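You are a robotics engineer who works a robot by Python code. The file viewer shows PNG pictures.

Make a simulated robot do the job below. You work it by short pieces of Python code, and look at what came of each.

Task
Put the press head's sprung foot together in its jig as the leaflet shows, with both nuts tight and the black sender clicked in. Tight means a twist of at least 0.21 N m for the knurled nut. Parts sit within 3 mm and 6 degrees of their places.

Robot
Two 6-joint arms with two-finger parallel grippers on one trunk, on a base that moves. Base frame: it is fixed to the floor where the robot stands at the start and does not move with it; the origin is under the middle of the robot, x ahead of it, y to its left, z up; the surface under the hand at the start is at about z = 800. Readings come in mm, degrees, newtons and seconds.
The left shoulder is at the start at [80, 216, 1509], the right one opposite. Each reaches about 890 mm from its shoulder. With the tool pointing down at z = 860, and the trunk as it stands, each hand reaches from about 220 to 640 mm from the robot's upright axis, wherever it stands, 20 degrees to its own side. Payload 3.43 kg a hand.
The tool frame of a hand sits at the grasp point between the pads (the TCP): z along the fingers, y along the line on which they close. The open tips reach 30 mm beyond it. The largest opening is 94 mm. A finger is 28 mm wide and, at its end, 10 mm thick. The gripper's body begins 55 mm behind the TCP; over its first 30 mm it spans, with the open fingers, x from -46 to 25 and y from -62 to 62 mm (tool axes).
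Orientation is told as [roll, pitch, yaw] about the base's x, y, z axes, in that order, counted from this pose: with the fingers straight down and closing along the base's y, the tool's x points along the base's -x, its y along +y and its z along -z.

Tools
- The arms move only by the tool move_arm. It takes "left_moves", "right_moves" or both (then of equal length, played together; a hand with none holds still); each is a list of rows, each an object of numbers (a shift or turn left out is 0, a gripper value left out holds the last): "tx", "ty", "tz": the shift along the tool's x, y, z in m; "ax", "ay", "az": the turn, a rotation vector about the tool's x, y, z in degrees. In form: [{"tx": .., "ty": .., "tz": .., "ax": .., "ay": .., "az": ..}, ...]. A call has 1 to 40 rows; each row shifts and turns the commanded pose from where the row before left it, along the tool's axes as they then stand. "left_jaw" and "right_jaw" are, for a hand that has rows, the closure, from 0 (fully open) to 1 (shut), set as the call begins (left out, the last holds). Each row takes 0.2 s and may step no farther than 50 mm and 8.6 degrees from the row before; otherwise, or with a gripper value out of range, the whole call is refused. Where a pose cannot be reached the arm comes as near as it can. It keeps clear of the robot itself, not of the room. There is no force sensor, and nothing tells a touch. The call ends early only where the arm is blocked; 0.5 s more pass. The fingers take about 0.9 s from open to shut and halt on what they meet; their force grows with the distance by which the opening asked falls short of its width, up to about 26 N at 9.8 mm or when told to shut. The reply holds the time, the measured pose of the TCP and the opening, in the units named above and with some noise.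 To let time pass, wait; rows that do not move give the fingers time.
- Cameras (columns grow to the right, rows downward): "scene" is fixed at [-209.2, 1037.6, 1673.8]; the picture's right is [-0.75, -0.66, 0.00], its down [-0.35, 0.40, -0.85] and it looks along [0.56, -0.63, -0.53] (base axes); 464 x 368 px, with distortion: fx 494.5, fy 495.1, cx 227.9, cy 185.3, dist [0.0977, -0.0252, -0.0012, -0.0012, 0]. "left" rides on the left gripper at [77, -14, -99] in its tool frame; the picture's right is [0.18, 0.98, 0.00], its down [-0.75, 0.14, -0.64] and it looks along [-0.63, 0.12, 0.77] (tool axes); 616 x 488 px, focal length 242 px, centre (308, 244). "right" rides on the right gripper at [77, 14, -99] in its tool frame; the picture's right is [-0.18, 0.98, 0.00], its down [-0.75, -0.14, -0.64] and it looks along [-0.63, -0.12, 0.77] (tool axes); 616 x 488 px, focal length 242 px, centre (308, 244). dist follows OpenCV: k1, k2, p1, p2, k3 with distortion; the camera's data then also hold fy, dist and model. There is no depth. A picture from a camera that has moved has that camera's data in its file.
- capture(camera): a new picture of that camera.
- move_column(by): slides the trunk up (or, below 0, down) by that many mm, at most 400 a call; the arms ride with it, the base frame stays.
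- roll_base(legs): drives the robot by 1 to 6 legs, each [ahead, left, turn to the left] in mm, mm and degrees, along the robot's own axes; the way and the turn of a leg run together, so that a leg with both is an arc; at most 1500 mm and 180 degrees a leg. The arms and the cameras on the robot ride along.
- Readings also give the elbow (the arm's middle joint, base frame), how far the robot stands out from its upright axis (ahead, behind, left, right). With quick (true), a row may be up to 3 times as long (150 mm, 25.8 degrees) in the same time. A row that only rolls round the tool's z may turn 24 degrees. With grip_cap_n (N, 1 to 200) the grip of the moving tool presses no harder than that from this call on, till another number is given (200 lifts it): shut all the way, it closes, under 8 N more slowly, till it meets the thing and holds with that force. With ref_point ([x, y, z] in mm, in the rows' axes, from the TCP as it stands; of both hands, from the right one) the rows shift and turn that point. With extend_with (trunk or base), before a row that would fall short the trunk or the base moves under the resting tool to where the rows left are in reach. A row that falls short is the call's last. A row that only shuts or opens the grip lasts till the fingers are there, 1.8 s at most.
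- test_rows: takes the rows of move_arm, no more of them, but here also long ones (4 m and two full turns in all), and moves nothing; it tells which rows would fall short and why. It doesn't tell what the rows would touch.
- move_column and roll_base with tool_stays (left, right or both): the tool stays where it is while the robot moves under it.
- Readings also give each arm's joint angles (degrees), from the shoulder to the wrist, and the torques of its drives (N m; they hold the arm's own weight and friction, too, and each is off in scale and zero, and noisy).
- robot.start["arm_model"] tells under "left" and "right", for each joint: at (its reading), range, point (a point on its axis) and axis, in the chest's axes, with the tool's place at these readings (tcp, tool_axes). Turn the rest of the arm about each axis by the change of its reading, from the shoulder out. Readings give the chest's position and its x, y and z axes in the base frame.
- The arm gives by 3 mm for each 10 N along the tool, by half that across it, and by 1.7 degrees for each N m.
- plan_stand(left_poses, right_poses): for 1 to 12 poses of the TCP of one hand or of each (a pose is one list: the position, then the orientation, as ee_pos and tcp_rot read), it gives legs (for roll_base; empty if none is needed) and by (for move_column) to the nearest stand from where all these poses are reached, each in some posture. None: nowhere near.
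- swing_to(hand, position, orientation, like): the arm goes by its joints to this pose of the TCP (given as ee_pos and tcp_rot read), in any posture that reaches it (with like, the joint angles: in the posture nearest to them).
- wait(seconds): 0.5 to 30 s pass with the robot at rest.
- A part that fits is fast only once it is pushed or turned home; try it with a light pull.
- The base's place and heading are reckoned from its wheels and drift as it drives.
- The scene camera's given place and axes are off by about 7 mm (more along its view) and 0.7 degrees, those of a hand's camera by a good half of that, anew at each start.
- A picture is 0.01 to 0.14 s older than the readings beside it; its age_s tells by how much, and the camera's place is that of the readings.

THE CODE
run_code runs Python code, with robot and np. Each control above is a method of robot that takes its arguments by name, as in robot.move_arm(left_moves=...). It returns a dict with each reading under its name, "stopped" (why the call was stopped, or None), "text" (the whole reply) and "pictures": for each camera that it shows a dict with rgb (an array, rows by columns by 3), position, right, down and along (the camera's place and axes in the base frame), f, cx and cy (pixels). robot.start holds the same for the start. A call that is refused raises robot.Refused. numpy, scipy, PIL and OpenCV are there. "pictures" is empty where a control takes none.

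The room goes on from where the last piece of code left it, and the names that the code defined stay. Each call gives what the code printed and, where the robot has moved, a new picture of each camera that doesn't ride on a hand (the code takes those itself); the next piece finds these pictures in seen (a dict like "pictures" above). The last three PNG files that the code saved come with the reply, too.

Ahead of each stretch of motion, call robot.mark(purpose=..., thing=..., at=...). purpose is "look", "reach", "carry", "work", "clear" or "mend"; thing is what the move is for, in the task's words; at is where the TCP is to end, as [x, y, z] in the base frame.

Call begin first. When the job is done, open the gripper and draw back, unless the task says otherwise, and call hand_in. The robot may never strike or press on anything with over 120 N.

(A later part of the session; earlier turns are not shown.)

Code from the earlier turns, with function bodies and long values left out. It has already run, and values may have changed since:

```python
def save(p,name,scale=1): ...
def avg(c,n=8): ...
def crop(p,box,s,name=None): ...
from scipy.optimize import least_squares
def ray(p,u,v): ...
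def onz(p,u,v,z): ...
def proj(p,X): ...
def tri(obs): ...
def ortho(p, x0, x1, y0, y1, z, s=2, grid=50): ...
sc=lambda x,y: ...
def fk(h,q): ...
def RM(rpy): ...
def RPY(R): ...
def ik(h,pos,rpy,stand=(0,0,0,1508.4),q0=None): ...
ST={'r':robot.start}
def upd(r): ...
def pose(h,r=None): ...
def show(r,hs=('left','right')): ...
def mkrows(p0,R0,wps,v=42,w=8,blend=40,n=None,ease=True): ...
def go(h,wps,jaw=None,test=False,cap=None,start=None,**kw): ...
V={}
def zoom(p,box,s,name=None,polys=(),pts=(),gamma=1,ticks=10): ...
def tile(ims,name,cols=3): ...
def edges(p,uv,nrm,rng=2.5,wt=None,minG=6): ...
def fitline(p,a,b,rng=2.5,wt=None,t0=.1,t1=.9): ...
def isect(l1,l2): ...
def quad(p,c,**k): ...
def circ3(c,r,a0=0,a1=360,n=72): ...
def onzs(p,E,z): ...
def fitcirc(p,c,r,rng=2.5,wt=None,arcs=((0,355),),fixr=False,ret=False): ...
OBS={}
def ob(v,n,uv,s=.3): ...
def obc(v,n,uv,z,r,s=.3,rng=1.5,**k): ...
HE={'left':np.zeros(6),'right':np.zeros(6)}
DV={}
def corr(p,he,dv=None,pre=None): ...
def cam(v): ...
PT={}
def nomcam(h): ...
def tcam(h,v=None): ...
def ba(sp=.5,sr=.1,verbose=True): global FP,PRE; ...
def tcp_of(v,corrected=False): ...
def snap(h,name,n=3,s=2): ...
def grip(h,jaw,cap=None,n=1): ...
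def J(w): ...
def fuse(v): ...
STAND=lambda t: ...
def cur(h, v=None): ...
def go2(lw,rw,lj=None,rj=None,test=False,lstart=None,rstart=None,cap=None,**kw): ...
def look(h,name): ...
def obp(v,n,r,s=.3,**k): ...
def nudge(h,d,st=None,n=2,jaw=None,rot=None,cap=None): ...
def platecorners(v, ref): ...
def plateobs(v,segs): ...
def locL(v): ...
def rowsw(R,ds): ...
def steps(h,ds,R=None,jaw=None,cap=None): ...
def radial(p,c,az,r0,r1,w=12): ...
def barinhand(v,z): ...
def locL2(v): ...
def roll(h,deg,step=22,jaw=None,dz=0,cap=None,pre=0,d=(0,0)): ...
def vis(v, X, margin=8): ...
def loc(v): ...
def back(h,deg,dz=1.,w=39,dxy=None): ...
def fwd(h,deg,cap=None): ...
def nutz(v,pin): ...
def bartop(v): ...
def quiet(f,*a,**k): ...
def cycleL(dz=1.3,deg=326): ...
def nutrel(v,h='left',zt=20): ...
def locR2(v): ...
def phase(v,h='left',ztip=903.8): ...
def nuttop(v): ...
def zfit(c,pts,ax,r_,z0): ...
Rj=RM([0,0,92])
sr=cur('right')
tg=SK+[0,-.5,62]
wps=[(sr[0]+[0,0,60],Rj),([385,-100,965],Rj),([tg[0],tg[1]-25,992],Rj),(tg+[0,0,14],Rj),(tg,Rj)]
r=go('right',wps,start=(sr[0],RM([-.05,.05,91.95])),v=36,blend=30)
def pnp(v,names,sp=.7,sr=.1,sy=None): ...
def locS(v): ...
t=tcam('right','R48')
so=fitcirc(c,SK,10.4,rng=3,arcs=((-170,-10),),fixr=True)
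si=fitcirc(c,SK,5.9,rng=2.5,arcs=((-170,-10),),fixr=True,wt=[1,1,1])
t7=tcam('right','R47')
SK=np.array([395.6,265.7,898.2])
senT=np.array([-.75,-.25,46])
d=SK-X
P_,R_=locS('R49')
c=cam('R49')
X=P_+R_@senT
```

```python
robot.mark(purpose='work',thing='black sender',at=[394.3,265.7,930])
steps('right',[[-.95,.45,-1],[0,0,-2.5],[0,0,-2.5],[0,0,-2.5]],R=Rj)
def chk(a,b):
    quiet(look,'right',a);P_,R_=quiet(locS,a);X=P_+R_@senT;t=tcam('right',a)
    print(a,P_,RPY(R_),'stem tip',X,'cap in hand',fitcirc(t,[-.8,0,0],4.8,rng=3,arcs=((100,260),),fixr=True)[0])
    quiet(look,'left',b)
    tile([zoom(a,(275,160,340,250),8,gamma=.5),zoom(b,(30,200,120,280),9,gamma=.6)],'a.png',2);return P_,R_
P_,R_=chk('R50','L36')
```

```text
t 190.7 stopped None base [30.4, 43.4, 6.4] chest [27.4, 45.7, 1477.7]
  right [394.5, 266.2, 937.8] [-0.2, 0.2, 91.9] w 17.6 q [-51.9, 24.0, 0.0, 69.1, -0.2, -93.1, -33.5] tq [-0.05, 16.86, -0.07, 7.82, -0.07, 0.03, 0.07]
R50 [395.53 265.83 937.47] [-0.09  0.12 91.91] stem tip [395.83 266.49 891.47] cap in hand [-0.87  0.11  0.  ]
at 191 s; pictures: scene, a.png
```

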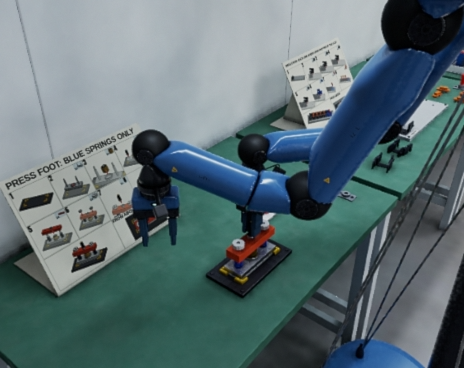

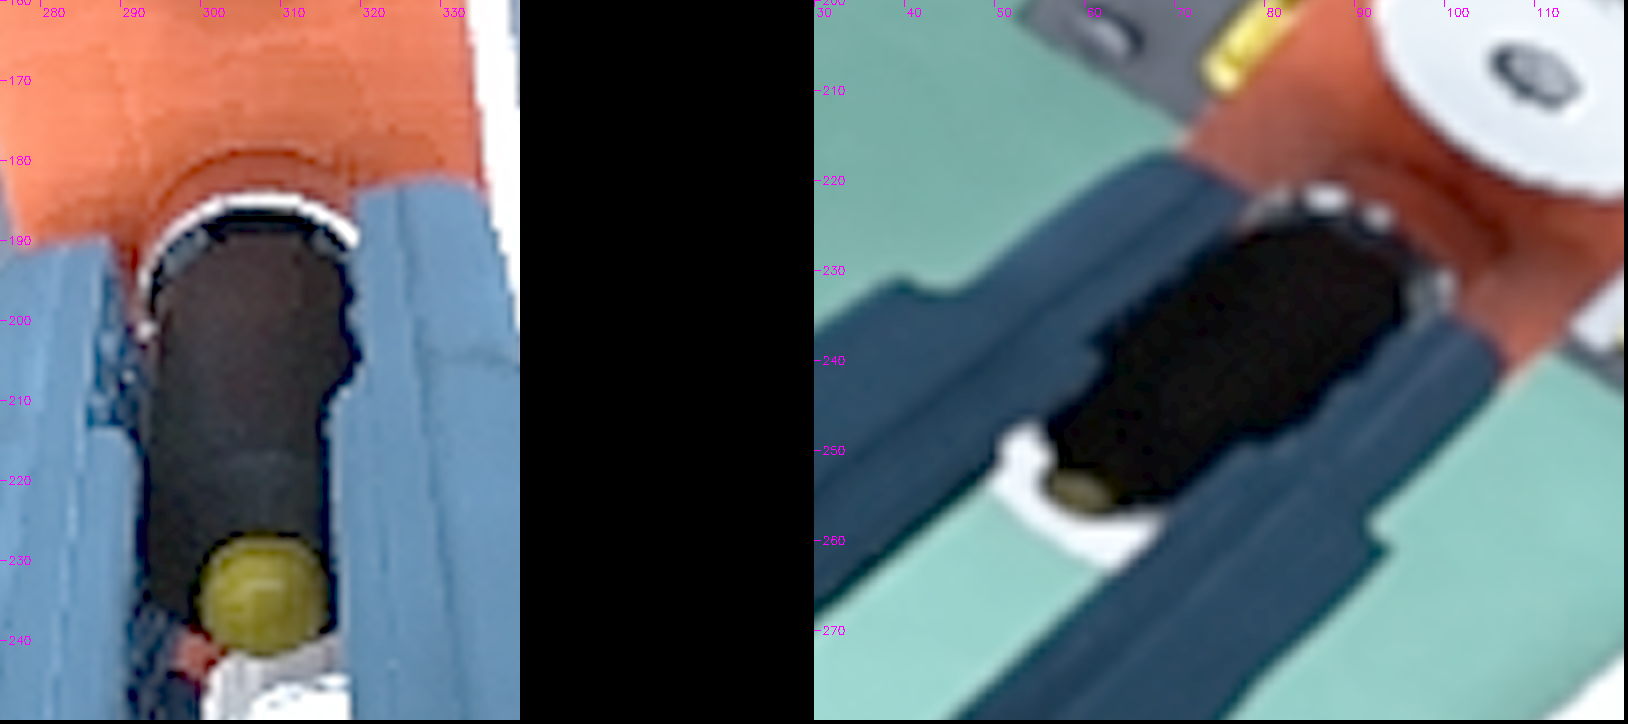

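```python
steps('right',[[-.1,-.4,-2],[0,0,-2],[0,0,-2],[0,0,-2]],R=Rj)
P_,R_=chk('R51','L37')
```

```text
t 191.7 stopped None base [30.4, 43.4, 6.4] chest [27.7, 44.6, 1478.5]
  right [395.6, 266.4, 933.9] [-0.3, 0.1, 91.9] w 17.6 q [-51.8, 24.0, 0.0, 68.4, -0.1, -92.3, -33.6] tq [0.14, 14.5, 0.01, 5.38, 0.06, -0.12, 0.02]
R51 [395.48 265.37 934.06] [-0.17  0.01 91.86] stem tip [395.84 266.12 888.06] cap in hand [-0.96  0.03  0.  ]
at 192 s; pictures: scene, a.png
```

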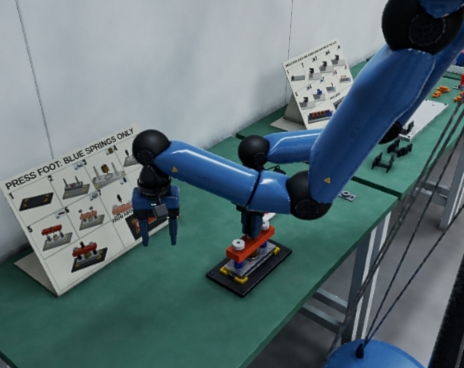

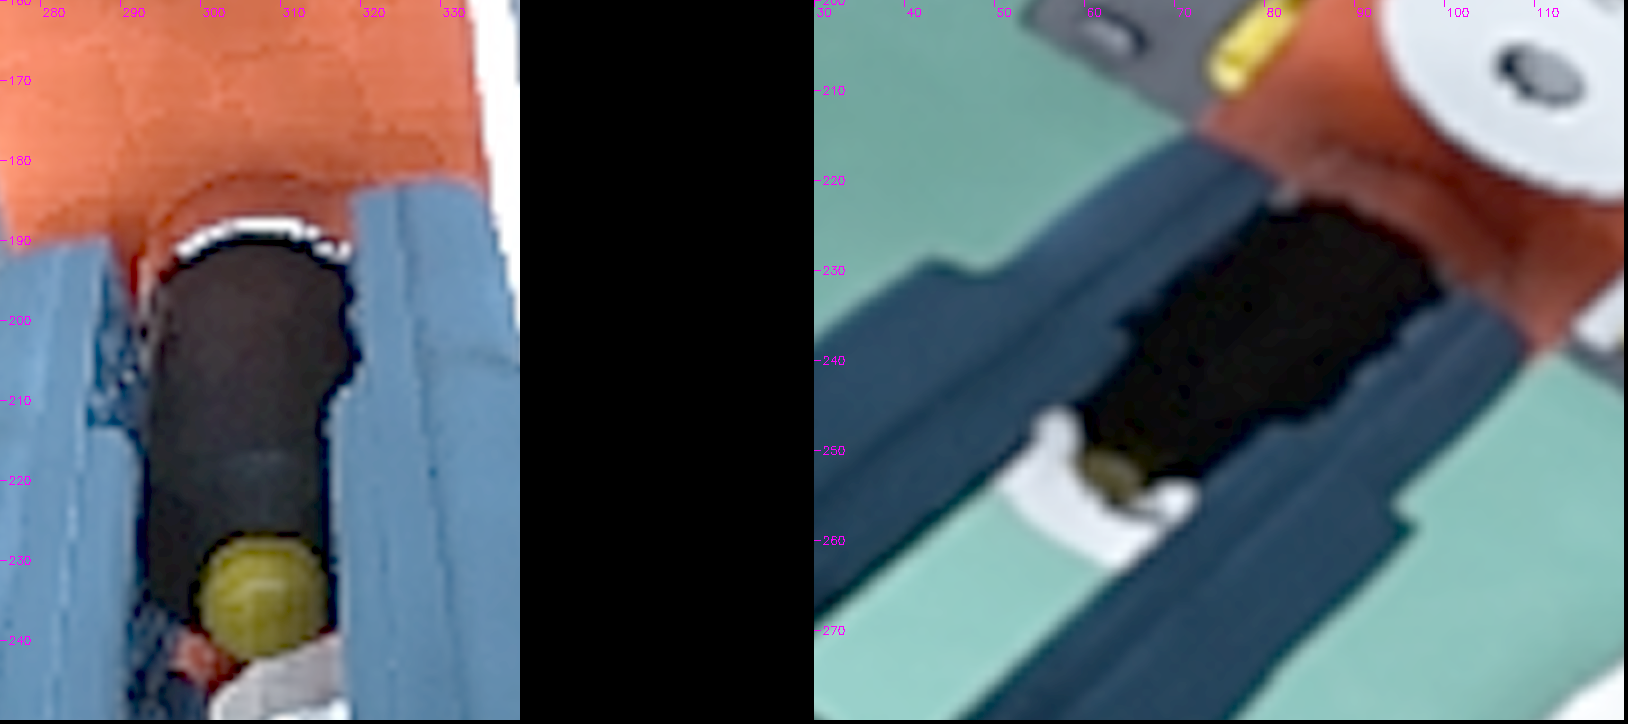

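```python
steps('right',[[0,0,-2],[0,0,-2],[0,0,-1]],R=Rj)
P_,R_=chk('R52','L38')
```

```text
t 192.4 stopped None base [30.4, 43.3, 6.4] chest [26.0, 44.5, 1479.3]
  right [395.6, 266.4, 933.9] [-0.3, 0.1, 91.9] w 17.6 q [-51.8, 24.3, 0.0, 67.8, -0.1, -92.1, -33.6] tq [-1.31, 8.95, -0.03, 2.19, 0.21, 0.68, 0.07]
R52 [395.46 265.38 934.11] [-0.18  0.02 91.84] stem tip [395.83 266.13 888.11] cap in hand [-0.97 -0.    0.  ]
at 192 s; pictures: scene, a.png
```

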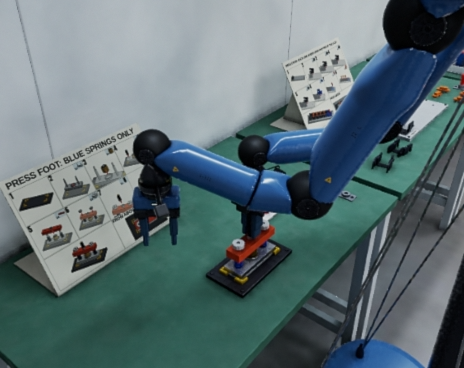

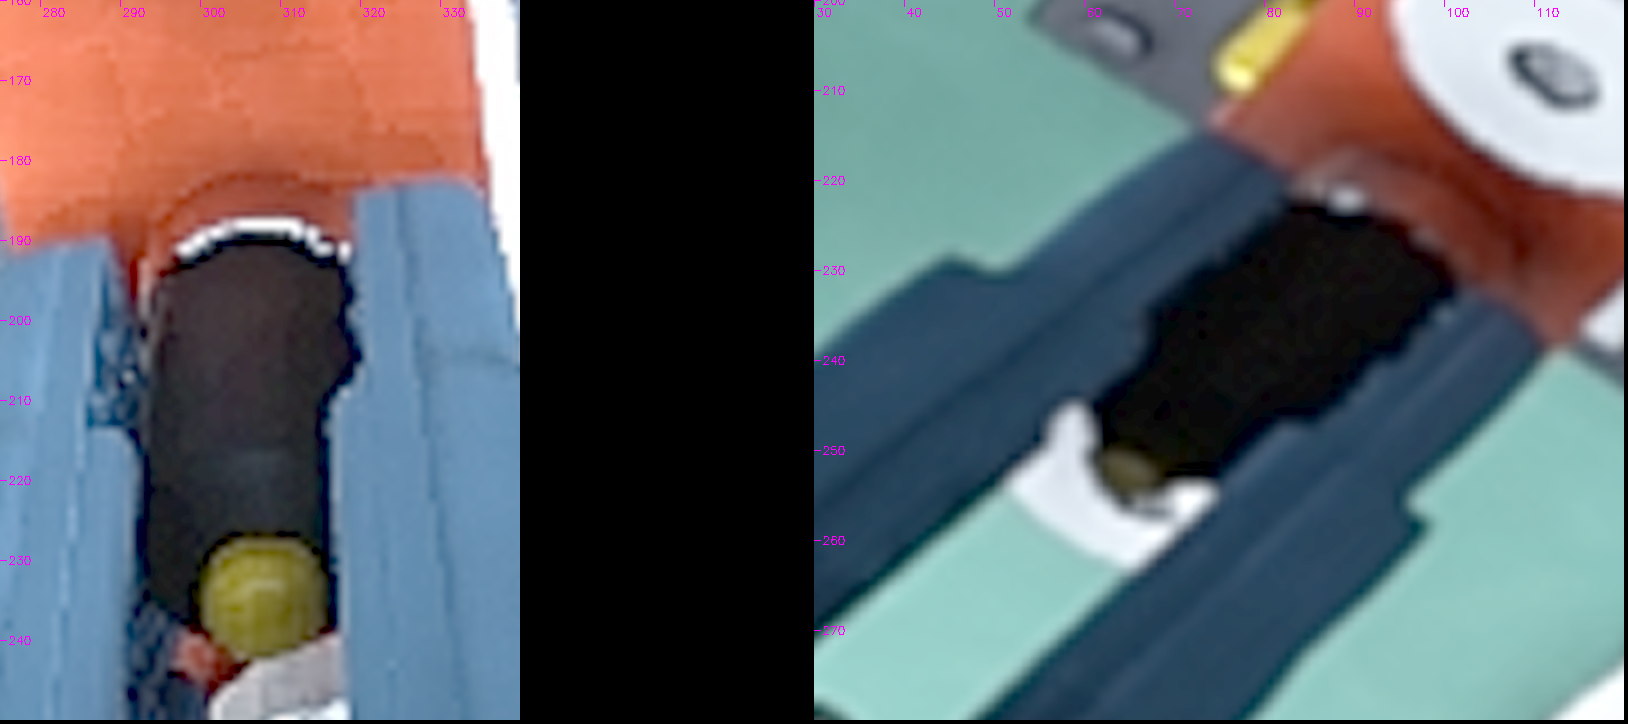

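```python
steps('right',[[0,0,4],[0,0,4],[0,0,3],[0,0,2]],R=Rj)
P_,R_=chk('R53','L39')
```

```text
t 193.7 stopped None base [30.4, 43.4, 6.4] chest [28.3, 45.9, 1478.1]
  right [395.8, 267.1, 937.7] [-0.2, 0.2, 91.9] w 17.6 q [-51.9, 24.2, 0.0, 68.7, -0.3, -93.1, -33.5] tq [-0.47, 18.52, -0.23, 8.1, 0.39, 0.5, 0.02]
R53 [395.37 265.98 937.85] [-0.15  0.15 91.91] stem tip [395.71 266.62 891.85] cap in hand [-0.85  0.17  0.  ]
at 194 s; pictures: scene, a.png
```

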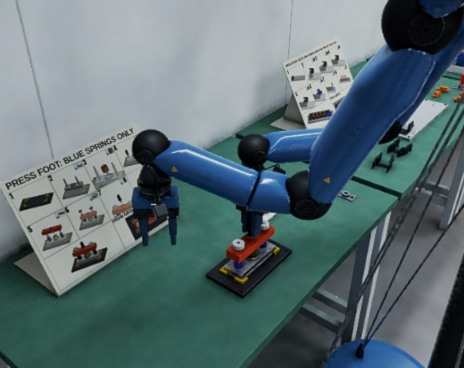

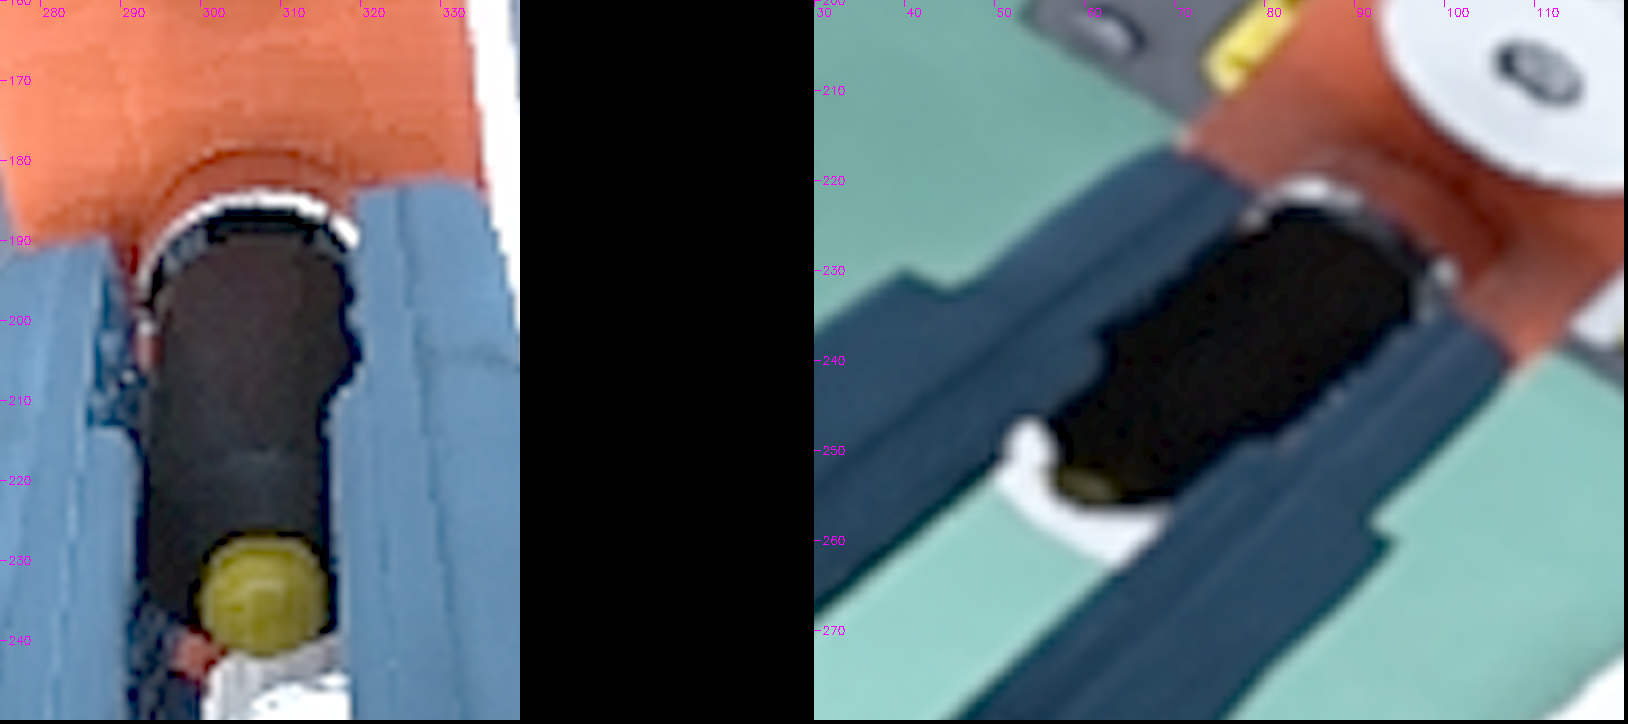

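```python
robot.mark(purpose='work',thing='black sender',at=[395,266,952])
steps('right',[[0,-.4,5],[0,0,6],[0,0,4]],R=Rj)
P_,R_=chk('R54','L40');c=cam('R54')
print(fitcirc(c,SK,10.4,rng=3,arcs=((-160,-20),),fixr=True),fitcirc(c,SK,5.9,rng=2.5,arcs=((-150,-30),),fixr=True,wt=[1,1,1]))
```

```text
t 194.5 stopped None base [30.4, 43.4, 6.4] chest [28.6, 46.2, 1478.1]
  right [395.8, 264.9, 953.4] [-0.1, 0.0, 91.8] w 17.6 q [-51.8, 23.7, 0.0, 72.4, -0.1, -96.0, -33.6] tq [-0.49, 16.97, -0.01, 7.03, -0.09, -0.04, 0.04]
R54 [395.2  264.69 952.93] [-0.05 -0.01 91.83] stem tip [395.47 265.45 906.93] cap in hand [-0.7 -0.   0. ]
(array([395.46, 265.23, 898.2 ]), 10.4, 0.10012647425992505) (array([395.68, 265.66, 898.2 ]), 5.9, 0.12188449414654512)
at 195 s; pictures: scene, a.png
```

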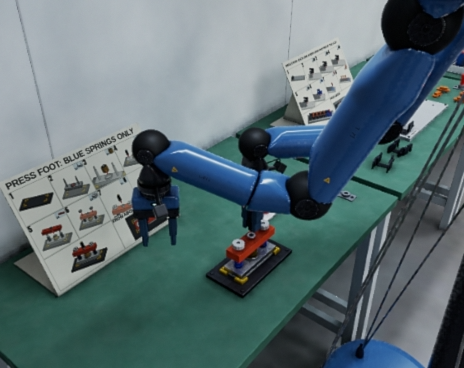

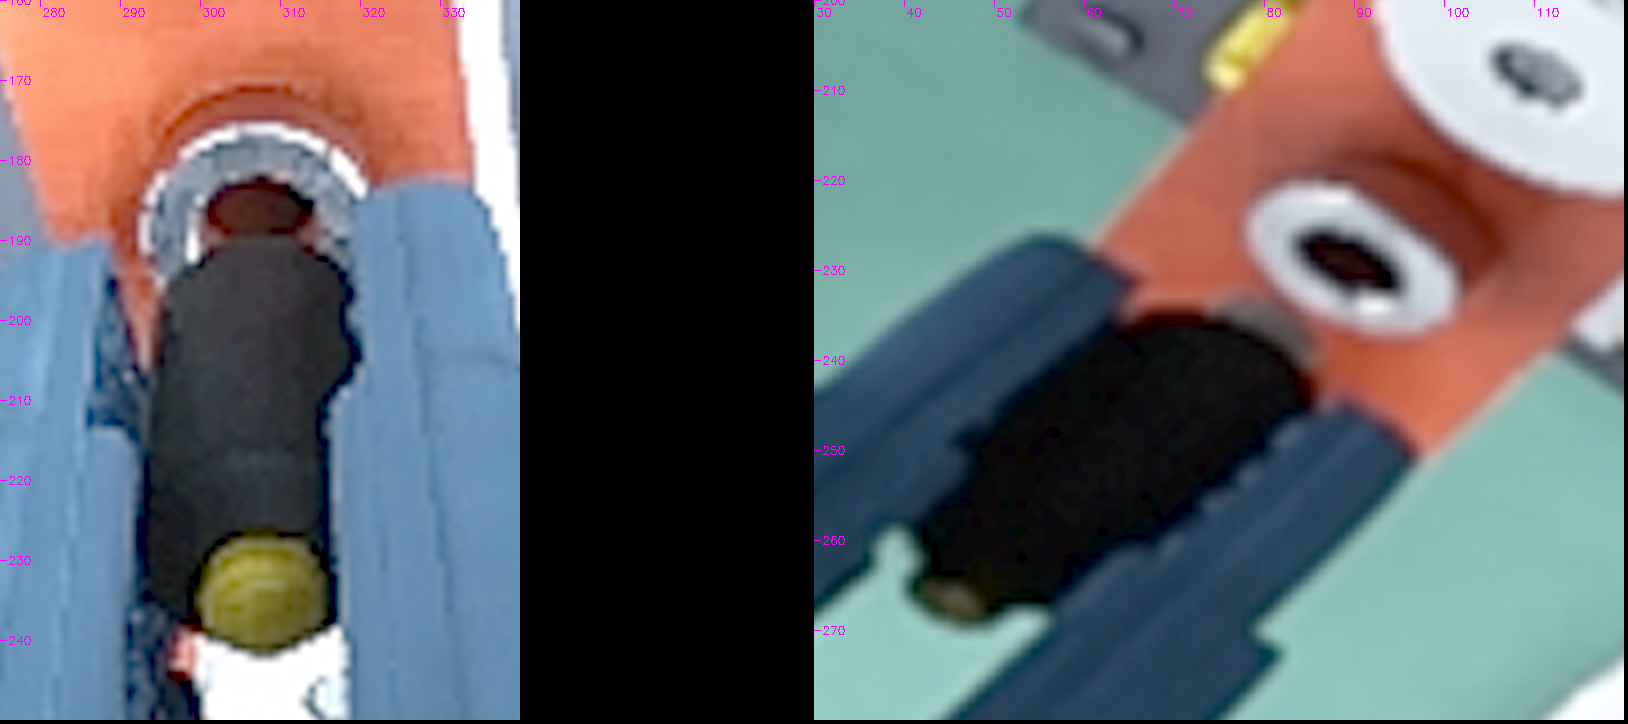

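```python
robot.mark(purpose='work',thing='black sender',at=[395.3,265,934])
steps('right',[[.1,.2,-4],[0,0,-4],[0,0,-4],[0,0,-4],[0,0,-4],[0,0,-4],[0,0,-4],[0,0,-3],[0,0,-2]],R=Rj)
P_,R_=chk('R55','L41')
```

```text
t 196.6 stopped None base [30.4, 43.3, 6.4] chest [26.7, 43.3, 1478.0]
  right [395.6, 265.8, 933.9] [-0.3, 0.1, 91.8] w 17.6 q [-51.9, 24.5, 0.0, 67.4, -0.2, -91.9, -33.5] tq [-2.13, 6.25, -0.17, -0.33, 0.74, 1.26, 0.08]
R55 [395.37 265.48 933.74] [-0.28 -0.02 91.92] stem tip [395.83 266.26 887.74] cap in hand [-0.97 -0.    0.  ]
at 197 s; pictures: scene, a.png
```

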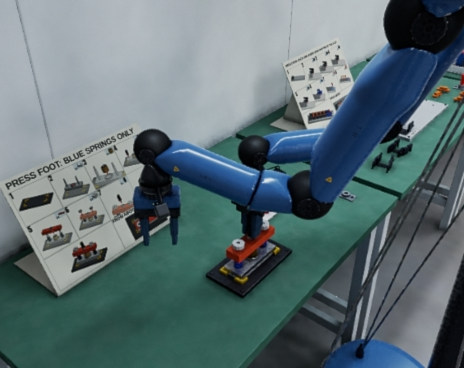

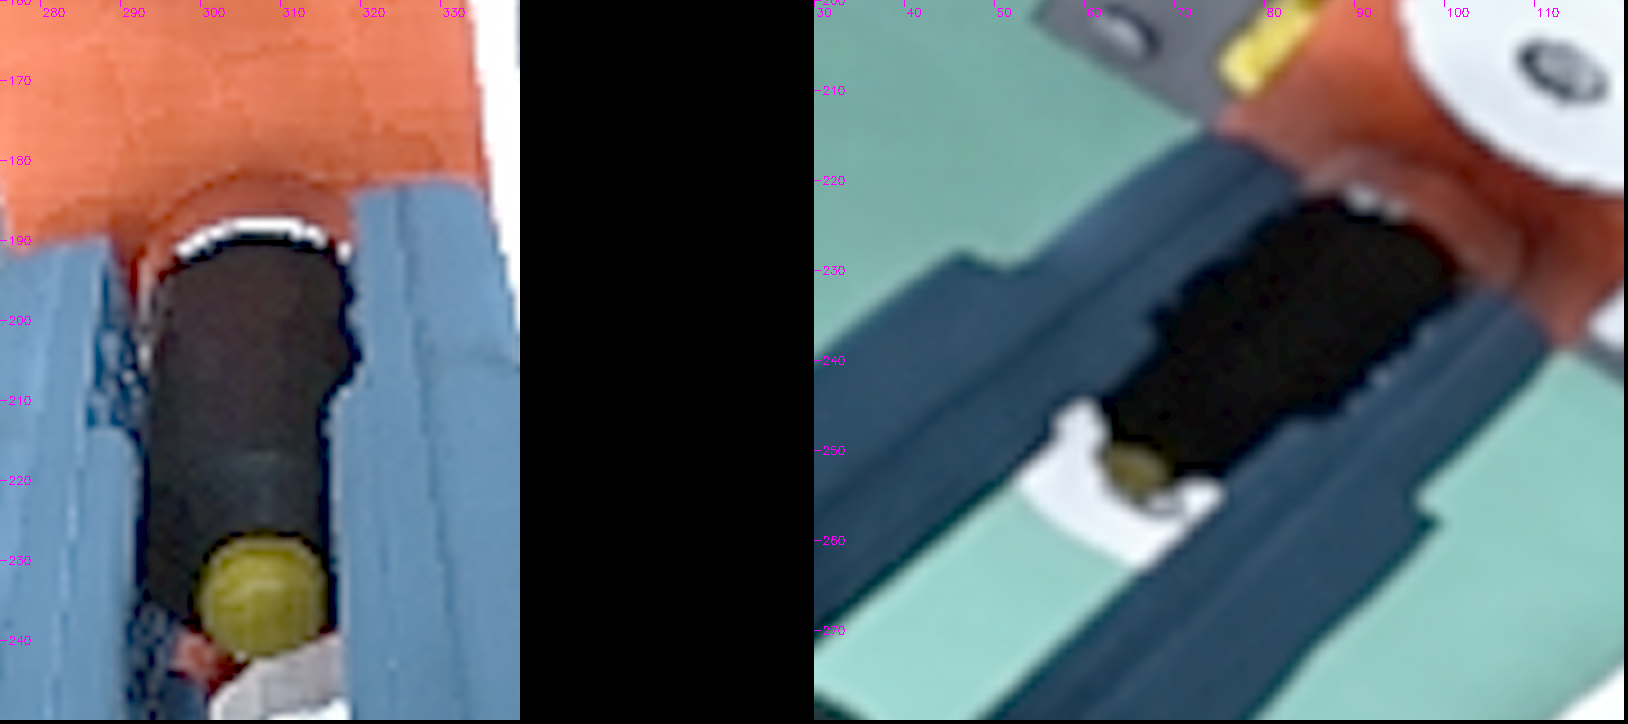

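```python
steps('right',[[0,0,5],[0,0,5],[0,0,4],[0,0,2],[0,0,2]],R=Rj)
P_,R_=chk('R56','L42')
```

```text
t 198.2 stopped None base [30.3, 43.4, 6.4] chest [28.1, 46.4, 1480.1]
  right [396.3, 267.2, 939.5] [-0.2, 0.1, 91.8] w 17.6 q [-51.8, 24.0, 0.0, 69.4, -0.2, -93.3, -33.6] tq [-0.25, 16.56, -0.39, 7.47, -0.03, 0.07, 0.07]
R56 [395.52 265.7  939.51] [-0.19  0.01 91.95] stem tip [395.9  266.46 893.51] cap in hand [-0.97 -0.02  0.  ]
at 198 s; pictures: scene, a.png
```

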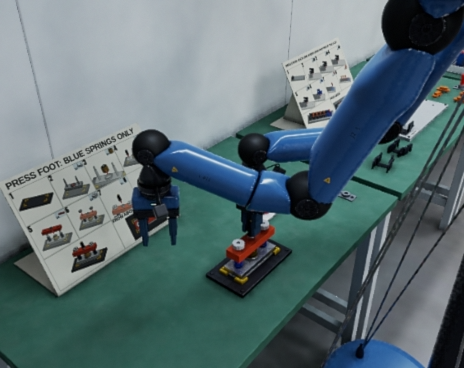

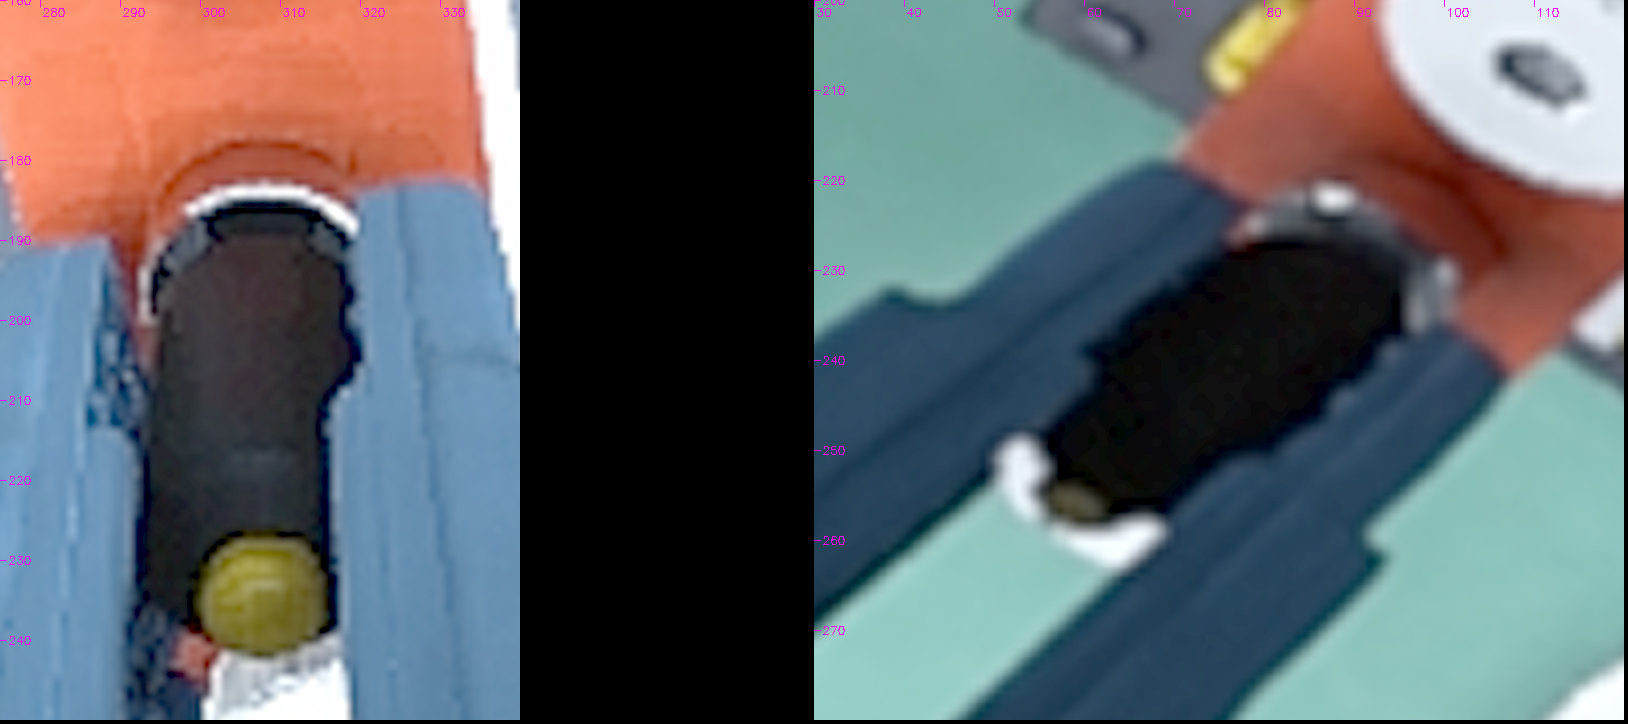

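```python
steps('right',[[0,-.2,5],[0,0,6],[0,0,4]],R=Rj)
P_,R_=chk('R57','L43');d=np.array([395.55,265.5])-(P_+R_@senT)[:2];print(d)
n=936.5-P_[2]
steps('right',[[d[0]*.7,d[1]*.7,n*.3],[0,0,n*.3],[0,0,n*.25],[0,0,n*.15]],R=Rj)
P_,R_=chk('R58','L44')
for i in range(2):
    steps('right',[[0,0,-2]],R=Rj);P_,R_=chk('R59','L45')
```

```text
t 199.3 stopped None base [30.4, 43.4, 6.4] chest [28.2, 46.4, 1480.1]
  right [393.3, 266.9, 954.0] [-0.1, 0.0, 91.9] w 17.6 q [-51.9, 23.8, 0.0, 72.3, -0.2, -96.1, -33.5] tq [-0.11, 16.66, -0.34, 7.03, -0.12, -0.02, 0.1]
R57 [394.49 265.31 953.64] [-0.13 -0.01 91.88] stem tip [394.81 266.08 907.64] cap in hand [-0.72 -0.13  0.  ]
[ 0.74 -0.58]
t 200.4 stopped None base [30.4, 43.4, 6.4] chest [28.5, 46.8, 1480.0]
  right [395.3, 266.8, 936.7] [-0.1, 0.0, 91.9] w 17.6 q [-51.9, 24.0, 0.0, 68.9, -0.2, -92.9, -33.5] tq [0.2, 17.33, -0.24, 7.63, 0.07, 0.04, 0.02]
R58 [395.17 265.68 936.87] [-0.1   0.03 91.94] stem tip [395.48 266.41 890.87] cap in hand [-0.93  0.07  0.  ]
t 201.1 stopped None base [30.4, 43.4, 6.4] chest [28.3, 46.6, 1480.1]
  right [397.2, 267.7, 934.7] [-0.1, 0.0, 91.9] w 17.6 q [-51.8, 24.1, 0.0, 68.6, -0.2, -92.6, -33.6] tq [-0.03, 17.09, -0.09, 6.96, -0.05, 0.29, 0.05]
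R59 [395.48 265.82 935.18] [-0.1   0.05 91.91] stem tip [395.79 266.54 889.18] cap in hand [-0.95  0.02  0.  ]
t 201.5 stopped None base [30.4, 43.4, 6.4] chest [27.8, 46.1, 1480.2]
  right [397.3, 267.6, 934.3] [-0.1, 0.0, 91.9] w 17.6 q [-51.8, 24.2, 0.0, 68.3, -0.2, -92.4, -33.6] tq [0.28, 16.01, -0.17, 5.97, -0.03, 0.4, 0.03]
R59 [395.56 265.81 934.8 ] [-0.12  0.05 91.89] stem tip [395.88 266.53 888.8 ] cap in hand [-0.97 -0.02  0.  ]
at 202 s; pictures: scene, a.png
```

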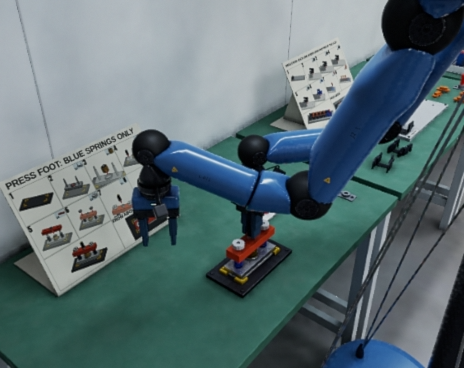

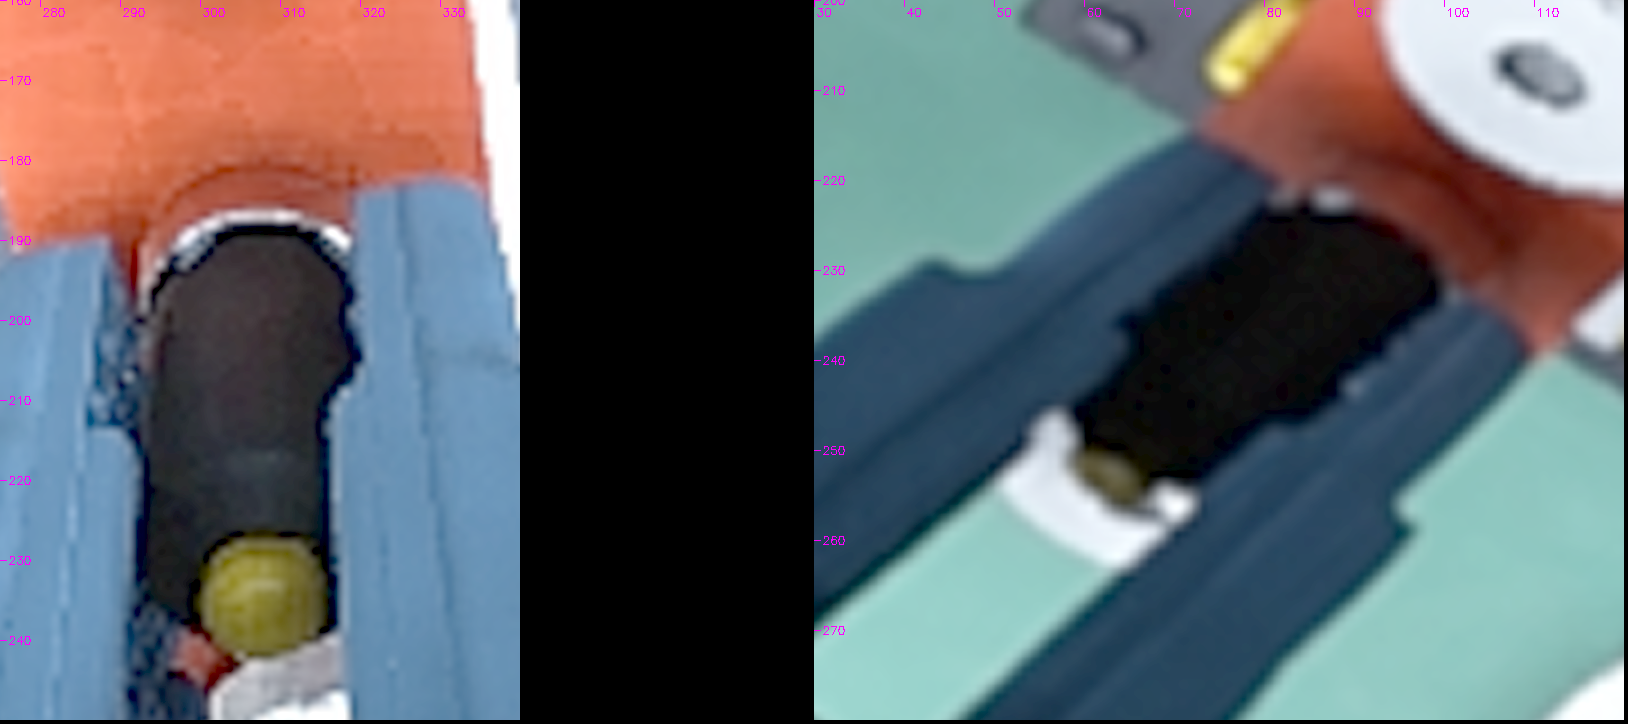

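```python
def rimv(v):
    # row of the socket's bright rim in the right hand's picture: a fine gauge of depth
    p=V[v];a=p['rgb'][178:196,303:311,2].astype(float).mean(1);a=np.clip(a-90,0,None);return 178+float((a*np.arange(18)).sum()/a.sum())
print({v:round(rimv(v),2) for v in['R50','R51','R52','R53','R55','R56','R58','R59']})
for i,dz in enumerate([-3,-3,-7]):
    steps('right',[[0,0,dz/2],[0,0,dz/2]],R=Rj);P_,R_=chk('R6%d'%i,'L46');print('rim',round(rimv('R6%d'%i),2))
```

```text
{'R50': 185.0, 'R51': 188.0, 'R52': 188.0, 'R53': 185.0, 'R55': 188.0, 'R56': 184.0, 'R58': 186.0, 'R59': 187.0}
t 202.1 stopped None base [30.4, 43.4, 6.4] chest [27.1, 44.6, 1478.0]
  right [394.3, 267.3, 934.6] [-0.2, 0.0, 91.9] w 17.6 q [-51.8, 24.2, 0.0, 68.0, -0.2, -92.2, -33.6] tq [0.0, 13.68, -0.27, 4.74, 0.12, 0.67, 0.01]
R60 [395.46 265.44 933.96] [-0.2   0.05 91.86] stem tip [395.85 266.16 887.96] cap in hand [-0.96 -0.24  0.  ]
rim 188.0
t 202.6 stopped None base [30.4, 43.4, 6.4] chest [26.7, 44.2, 1478.0]
  right [394.3, 267.3, 934.6] [-0.2, 0.0, 91.9] w 17.6 q [-51.8, 24.3, 0.0, 67.9, -0.2, -92.2, -33.6] tq [-0.1, 12.2, -0.27, 3.84, 0.2, 1.03, 0.06]
R61 [395.44 265.42 933.89] [-0.2   0.05 91.89] stem tip [395.83 266.15 887.89] cap in hand [-0.96 -0.13  0.  ]
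rim 188.0
t 203.3 stopped None base [30.3, 43.3, 6.4] chest [24.7, 42.3, 1478.0]
  right [394.3, 267.3, 934.5] [-0.2, -0.1, 91.9] w 17.6 q [-51.7, 24.7, 0.0, 67.1, -0.1, -91.8, -33.7] tq [0.21, 4.84, -0.05, -0.58, -0.05, 1.62, 0.09]
R62 [395.42 265.43 933.81] [-0.24 -0.05 91.94] stem tip [395.84 266.24 887.81] cap in hand [-0.98 -0.04  0.  ]
rim 188.0
at 203 s; pictures: scene, a.png
```

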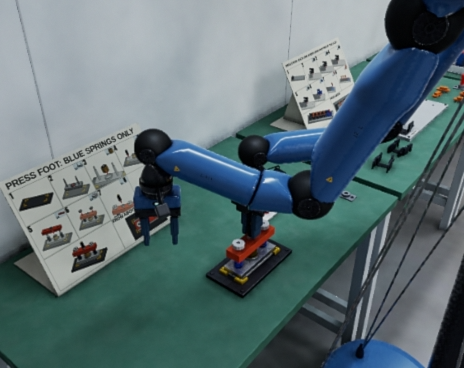

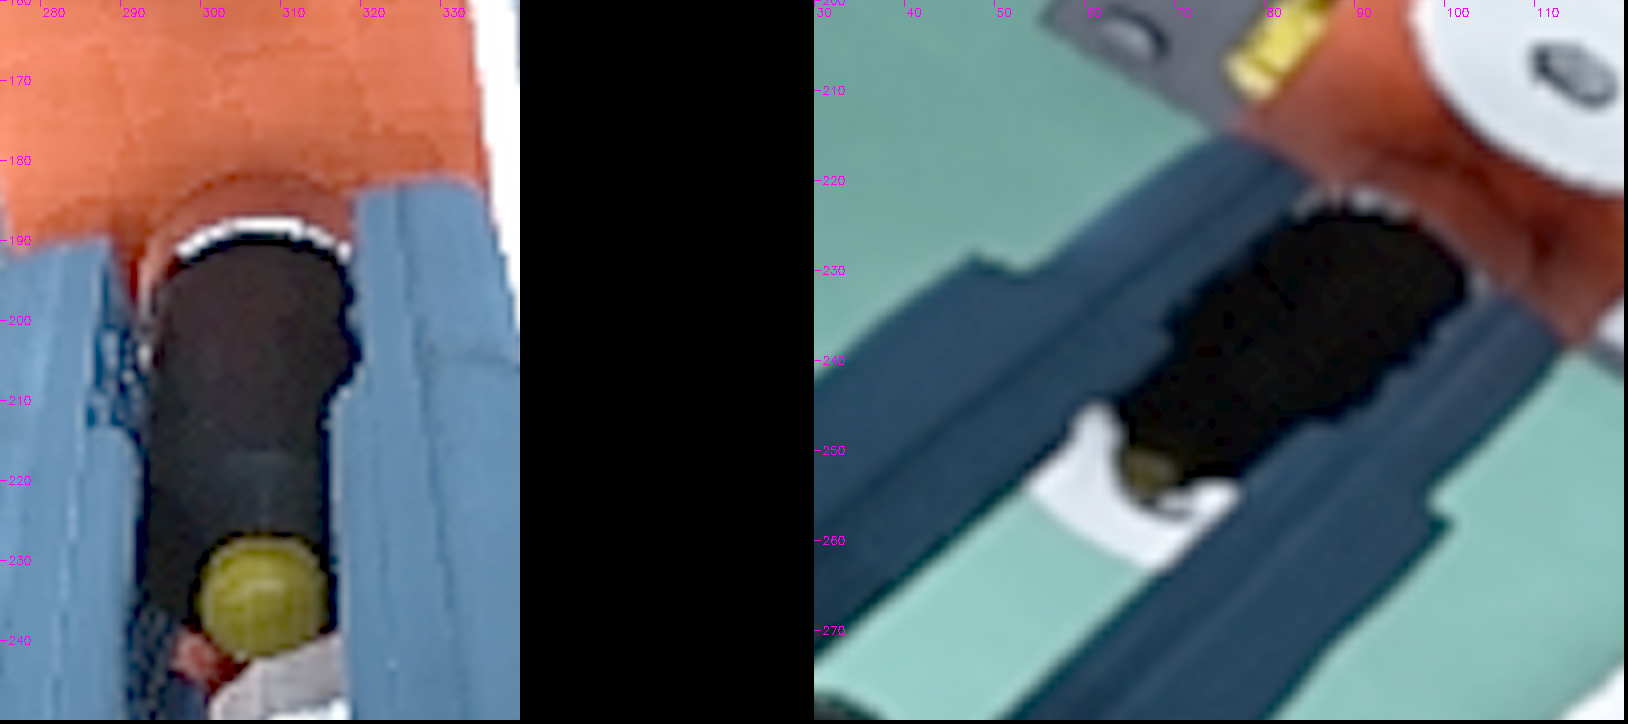

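```python
steps('right',[[0,0,5],[0,0,4],[0,0,2],[0,0,1.5]],R=Rj);P_,R_=chk('R63','L47');print('rim',rimv('R63'))
steps('right',[[0,0,1],[0,0,1]],R=Rj);P_,R_=chk('R64','L48');print('rim',rimv('R64'))
```

```text
t 204.2 stopped None base [30.4, 43.5, 6.4] chest [27.4, 46.1, 1478.4]
  right [394.4, 267.4, 934.5] [-0.2, -0.1, 92.0] w 17.6 q [-51.8, 24.1, 0.0, 68.2, -0.1, -92.3, -33.7] tq [0.15, 14.59, -0.4, 6.22, -0.03, 0.4, 0.12]
R63 [395.46 265.46 933.88] [-0.2  -0.01 91.99] stem tip [395.84 266.23 887.88] cap in hand [-0.96 -0.09  0.  ]
rim 188.0
t 205.0 stopped None base [30.4, 43.5, 6.4] chest [28.0, 46.3, 1478.8]
  right [394.4, 267.3, 934.6] [-0.1, -0.1, 92.0] w 17.6 q [-51.8, 23.8, 0.0, 68.7, -0.1, -92.5, -33.7] tq [1.02, 15.41, 0.03, 6.92, -0.34, -0.24, 0.12]
R64 [395.49 265.42 933.87] [-0.13 -0.04 92.01] stem tip [395.81 266.22 887.87] cap in hand [-1.    0.08  0.  ]
rim 188.0
at 205 s; pictures: scene, a.png
```

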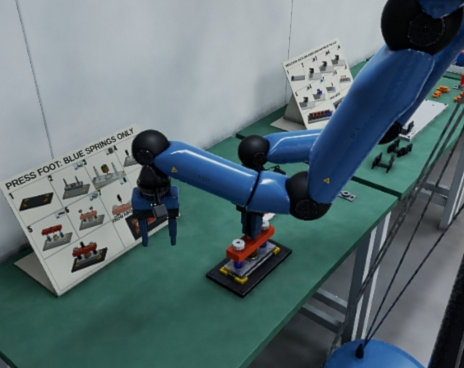

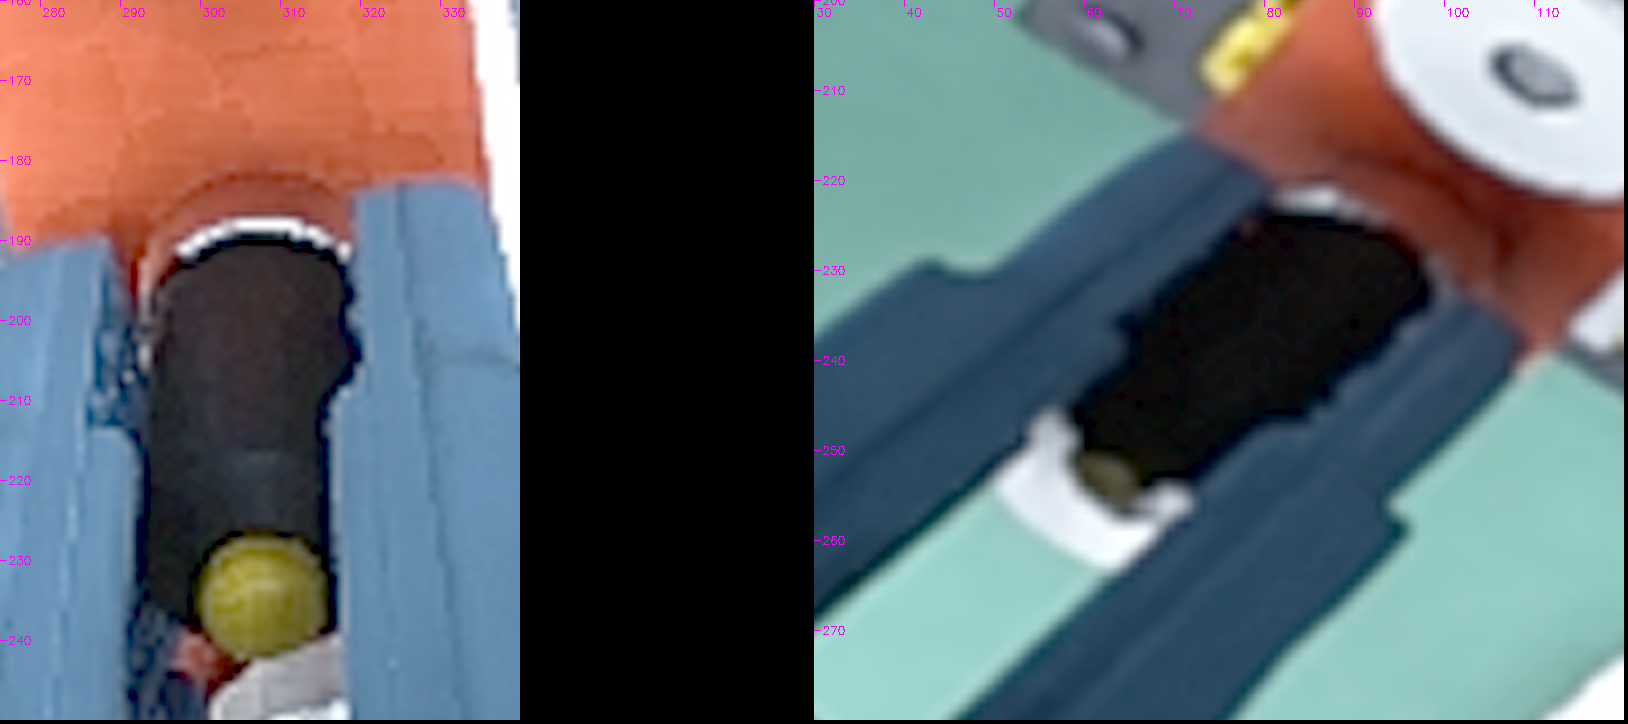

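```python
steps('right',[[0,0,1],[0,0,1]],R=Rj);P_,R_=chk('R65','L49');print('rim',rimv('R65'))
tq=ST['r']['right_joint torques'];F=((tq[1]-16.8)/.5+(tq[3]-7.5)/.32)/2;print('pull about',F)
if P_[2]<934.4 and F<2.5:
    steps('right',[[0,0,.75],[0,0,.75]],R=Rj);P_,R_=chk('R66','L50');print('rim',rimv('R66'))
    tq=ST['r']['right_joint torques'];F=((tq[1]-16.8)/.5+(tq[3]-7.5)/.32)/2;print('pull about',F)
```

```text
t 205.6 stopped None base [30.4, 43.4, 6.4] chest [28.3, 46.0, 1478.8]
  right [394.4, 267.2, 934.6] [-0.2, 0.0, 92.0] w 17.6 q [-51.8, 23.8, 0.0, 68.8, -0.1, -92.4, -33.7] tq [1.59, 15.49, -0.01, 7.52, -0.54, -0.51, 0.09]
R65 [395.31 265.25 934.62] [-0.14 -0.12 92.01] stem tip [395.64 266.11 888.62] cap in hand [-0.97 -0.63  0.  ]
rim 188.0
pull about -1.2787500000000012
at 206 s; pictures: scene, a.png
```

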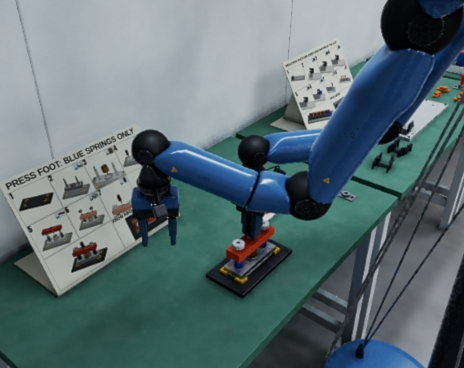

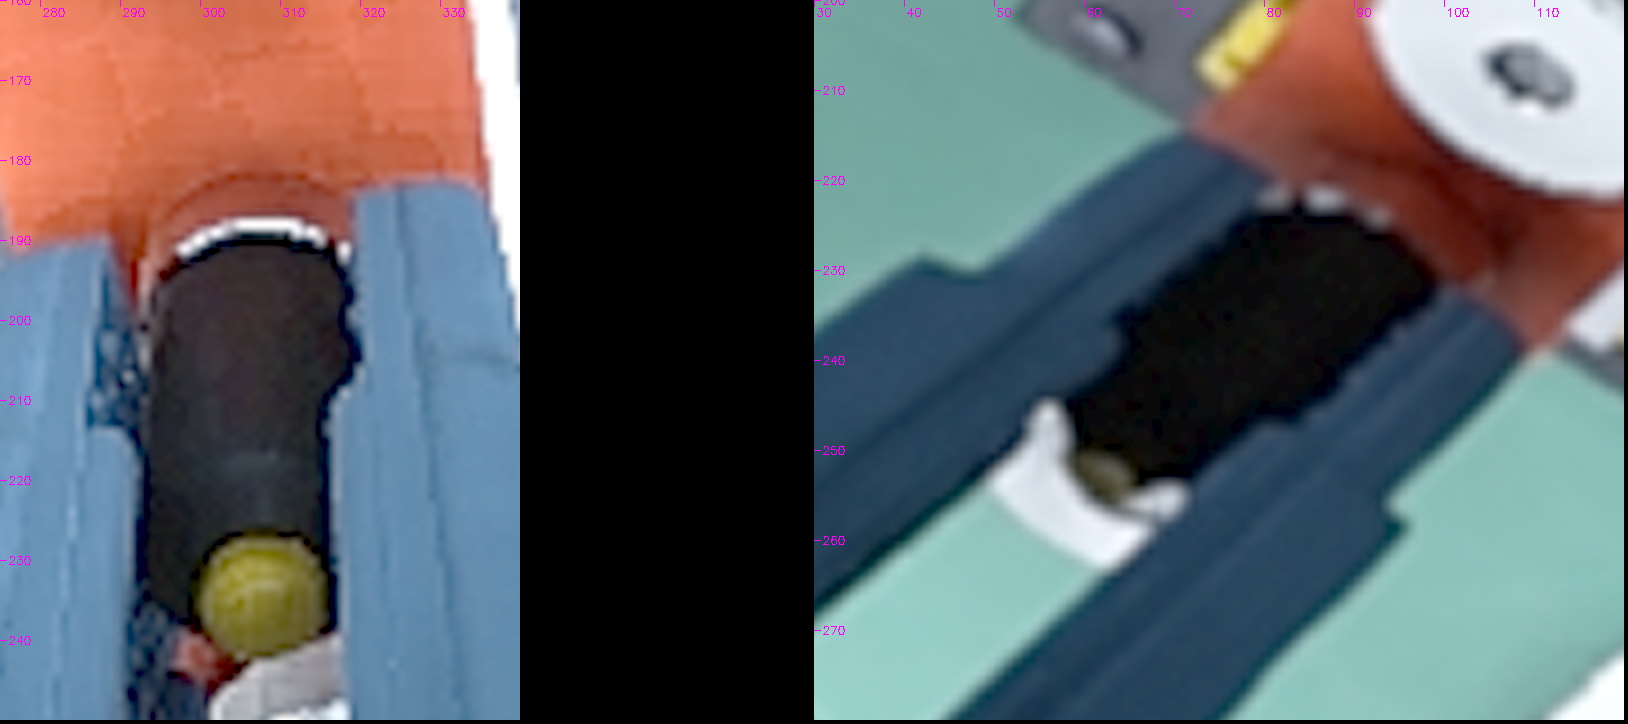

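```python
robot.mark(purpose='work',thing='black sender',at=[395,266,942])
steps('right',[[-.2,.4,0],[0,0,0],[0,0,1],[0,0,1.5],[0,0,1.5],[0,0,1.5]],R=Rj,jaw=1.0,cap=2)
P_,R_=chk('R67','L51');t=tcam('right','R67')
tile([zoom('R65',(275,160,340,250),8,gamma=.5),zoom('R67',(275,160,340,250),8,gamma=.5),zoom('L51',(30,200,120,280),7,gamma=.6)],'a.png',3)
```

```text
t 207.1 stopped None base [30.4, 43.4, 6.4] chest [30.1, 47.1, 1478.7]
  right [394.8, 267.5, 941.2] [0.0, 0.3, 92.0] w 19.2 q [-51.9, 24.1, 0.0, 69.5, -0.1, -93.7, -33.5] tq [-1.0, 18.83, -0.09, 8.95, 0.22, 0.12, 0.04]
R67 [395.6  266.53 940.9 ] [ 0.03  0.19 91.8 ] stem tip [395.8  267.14 894.9 ] cap in hand [-1.34  1.31  0.  ]
at 207 s; pictures: scene, a.png
```

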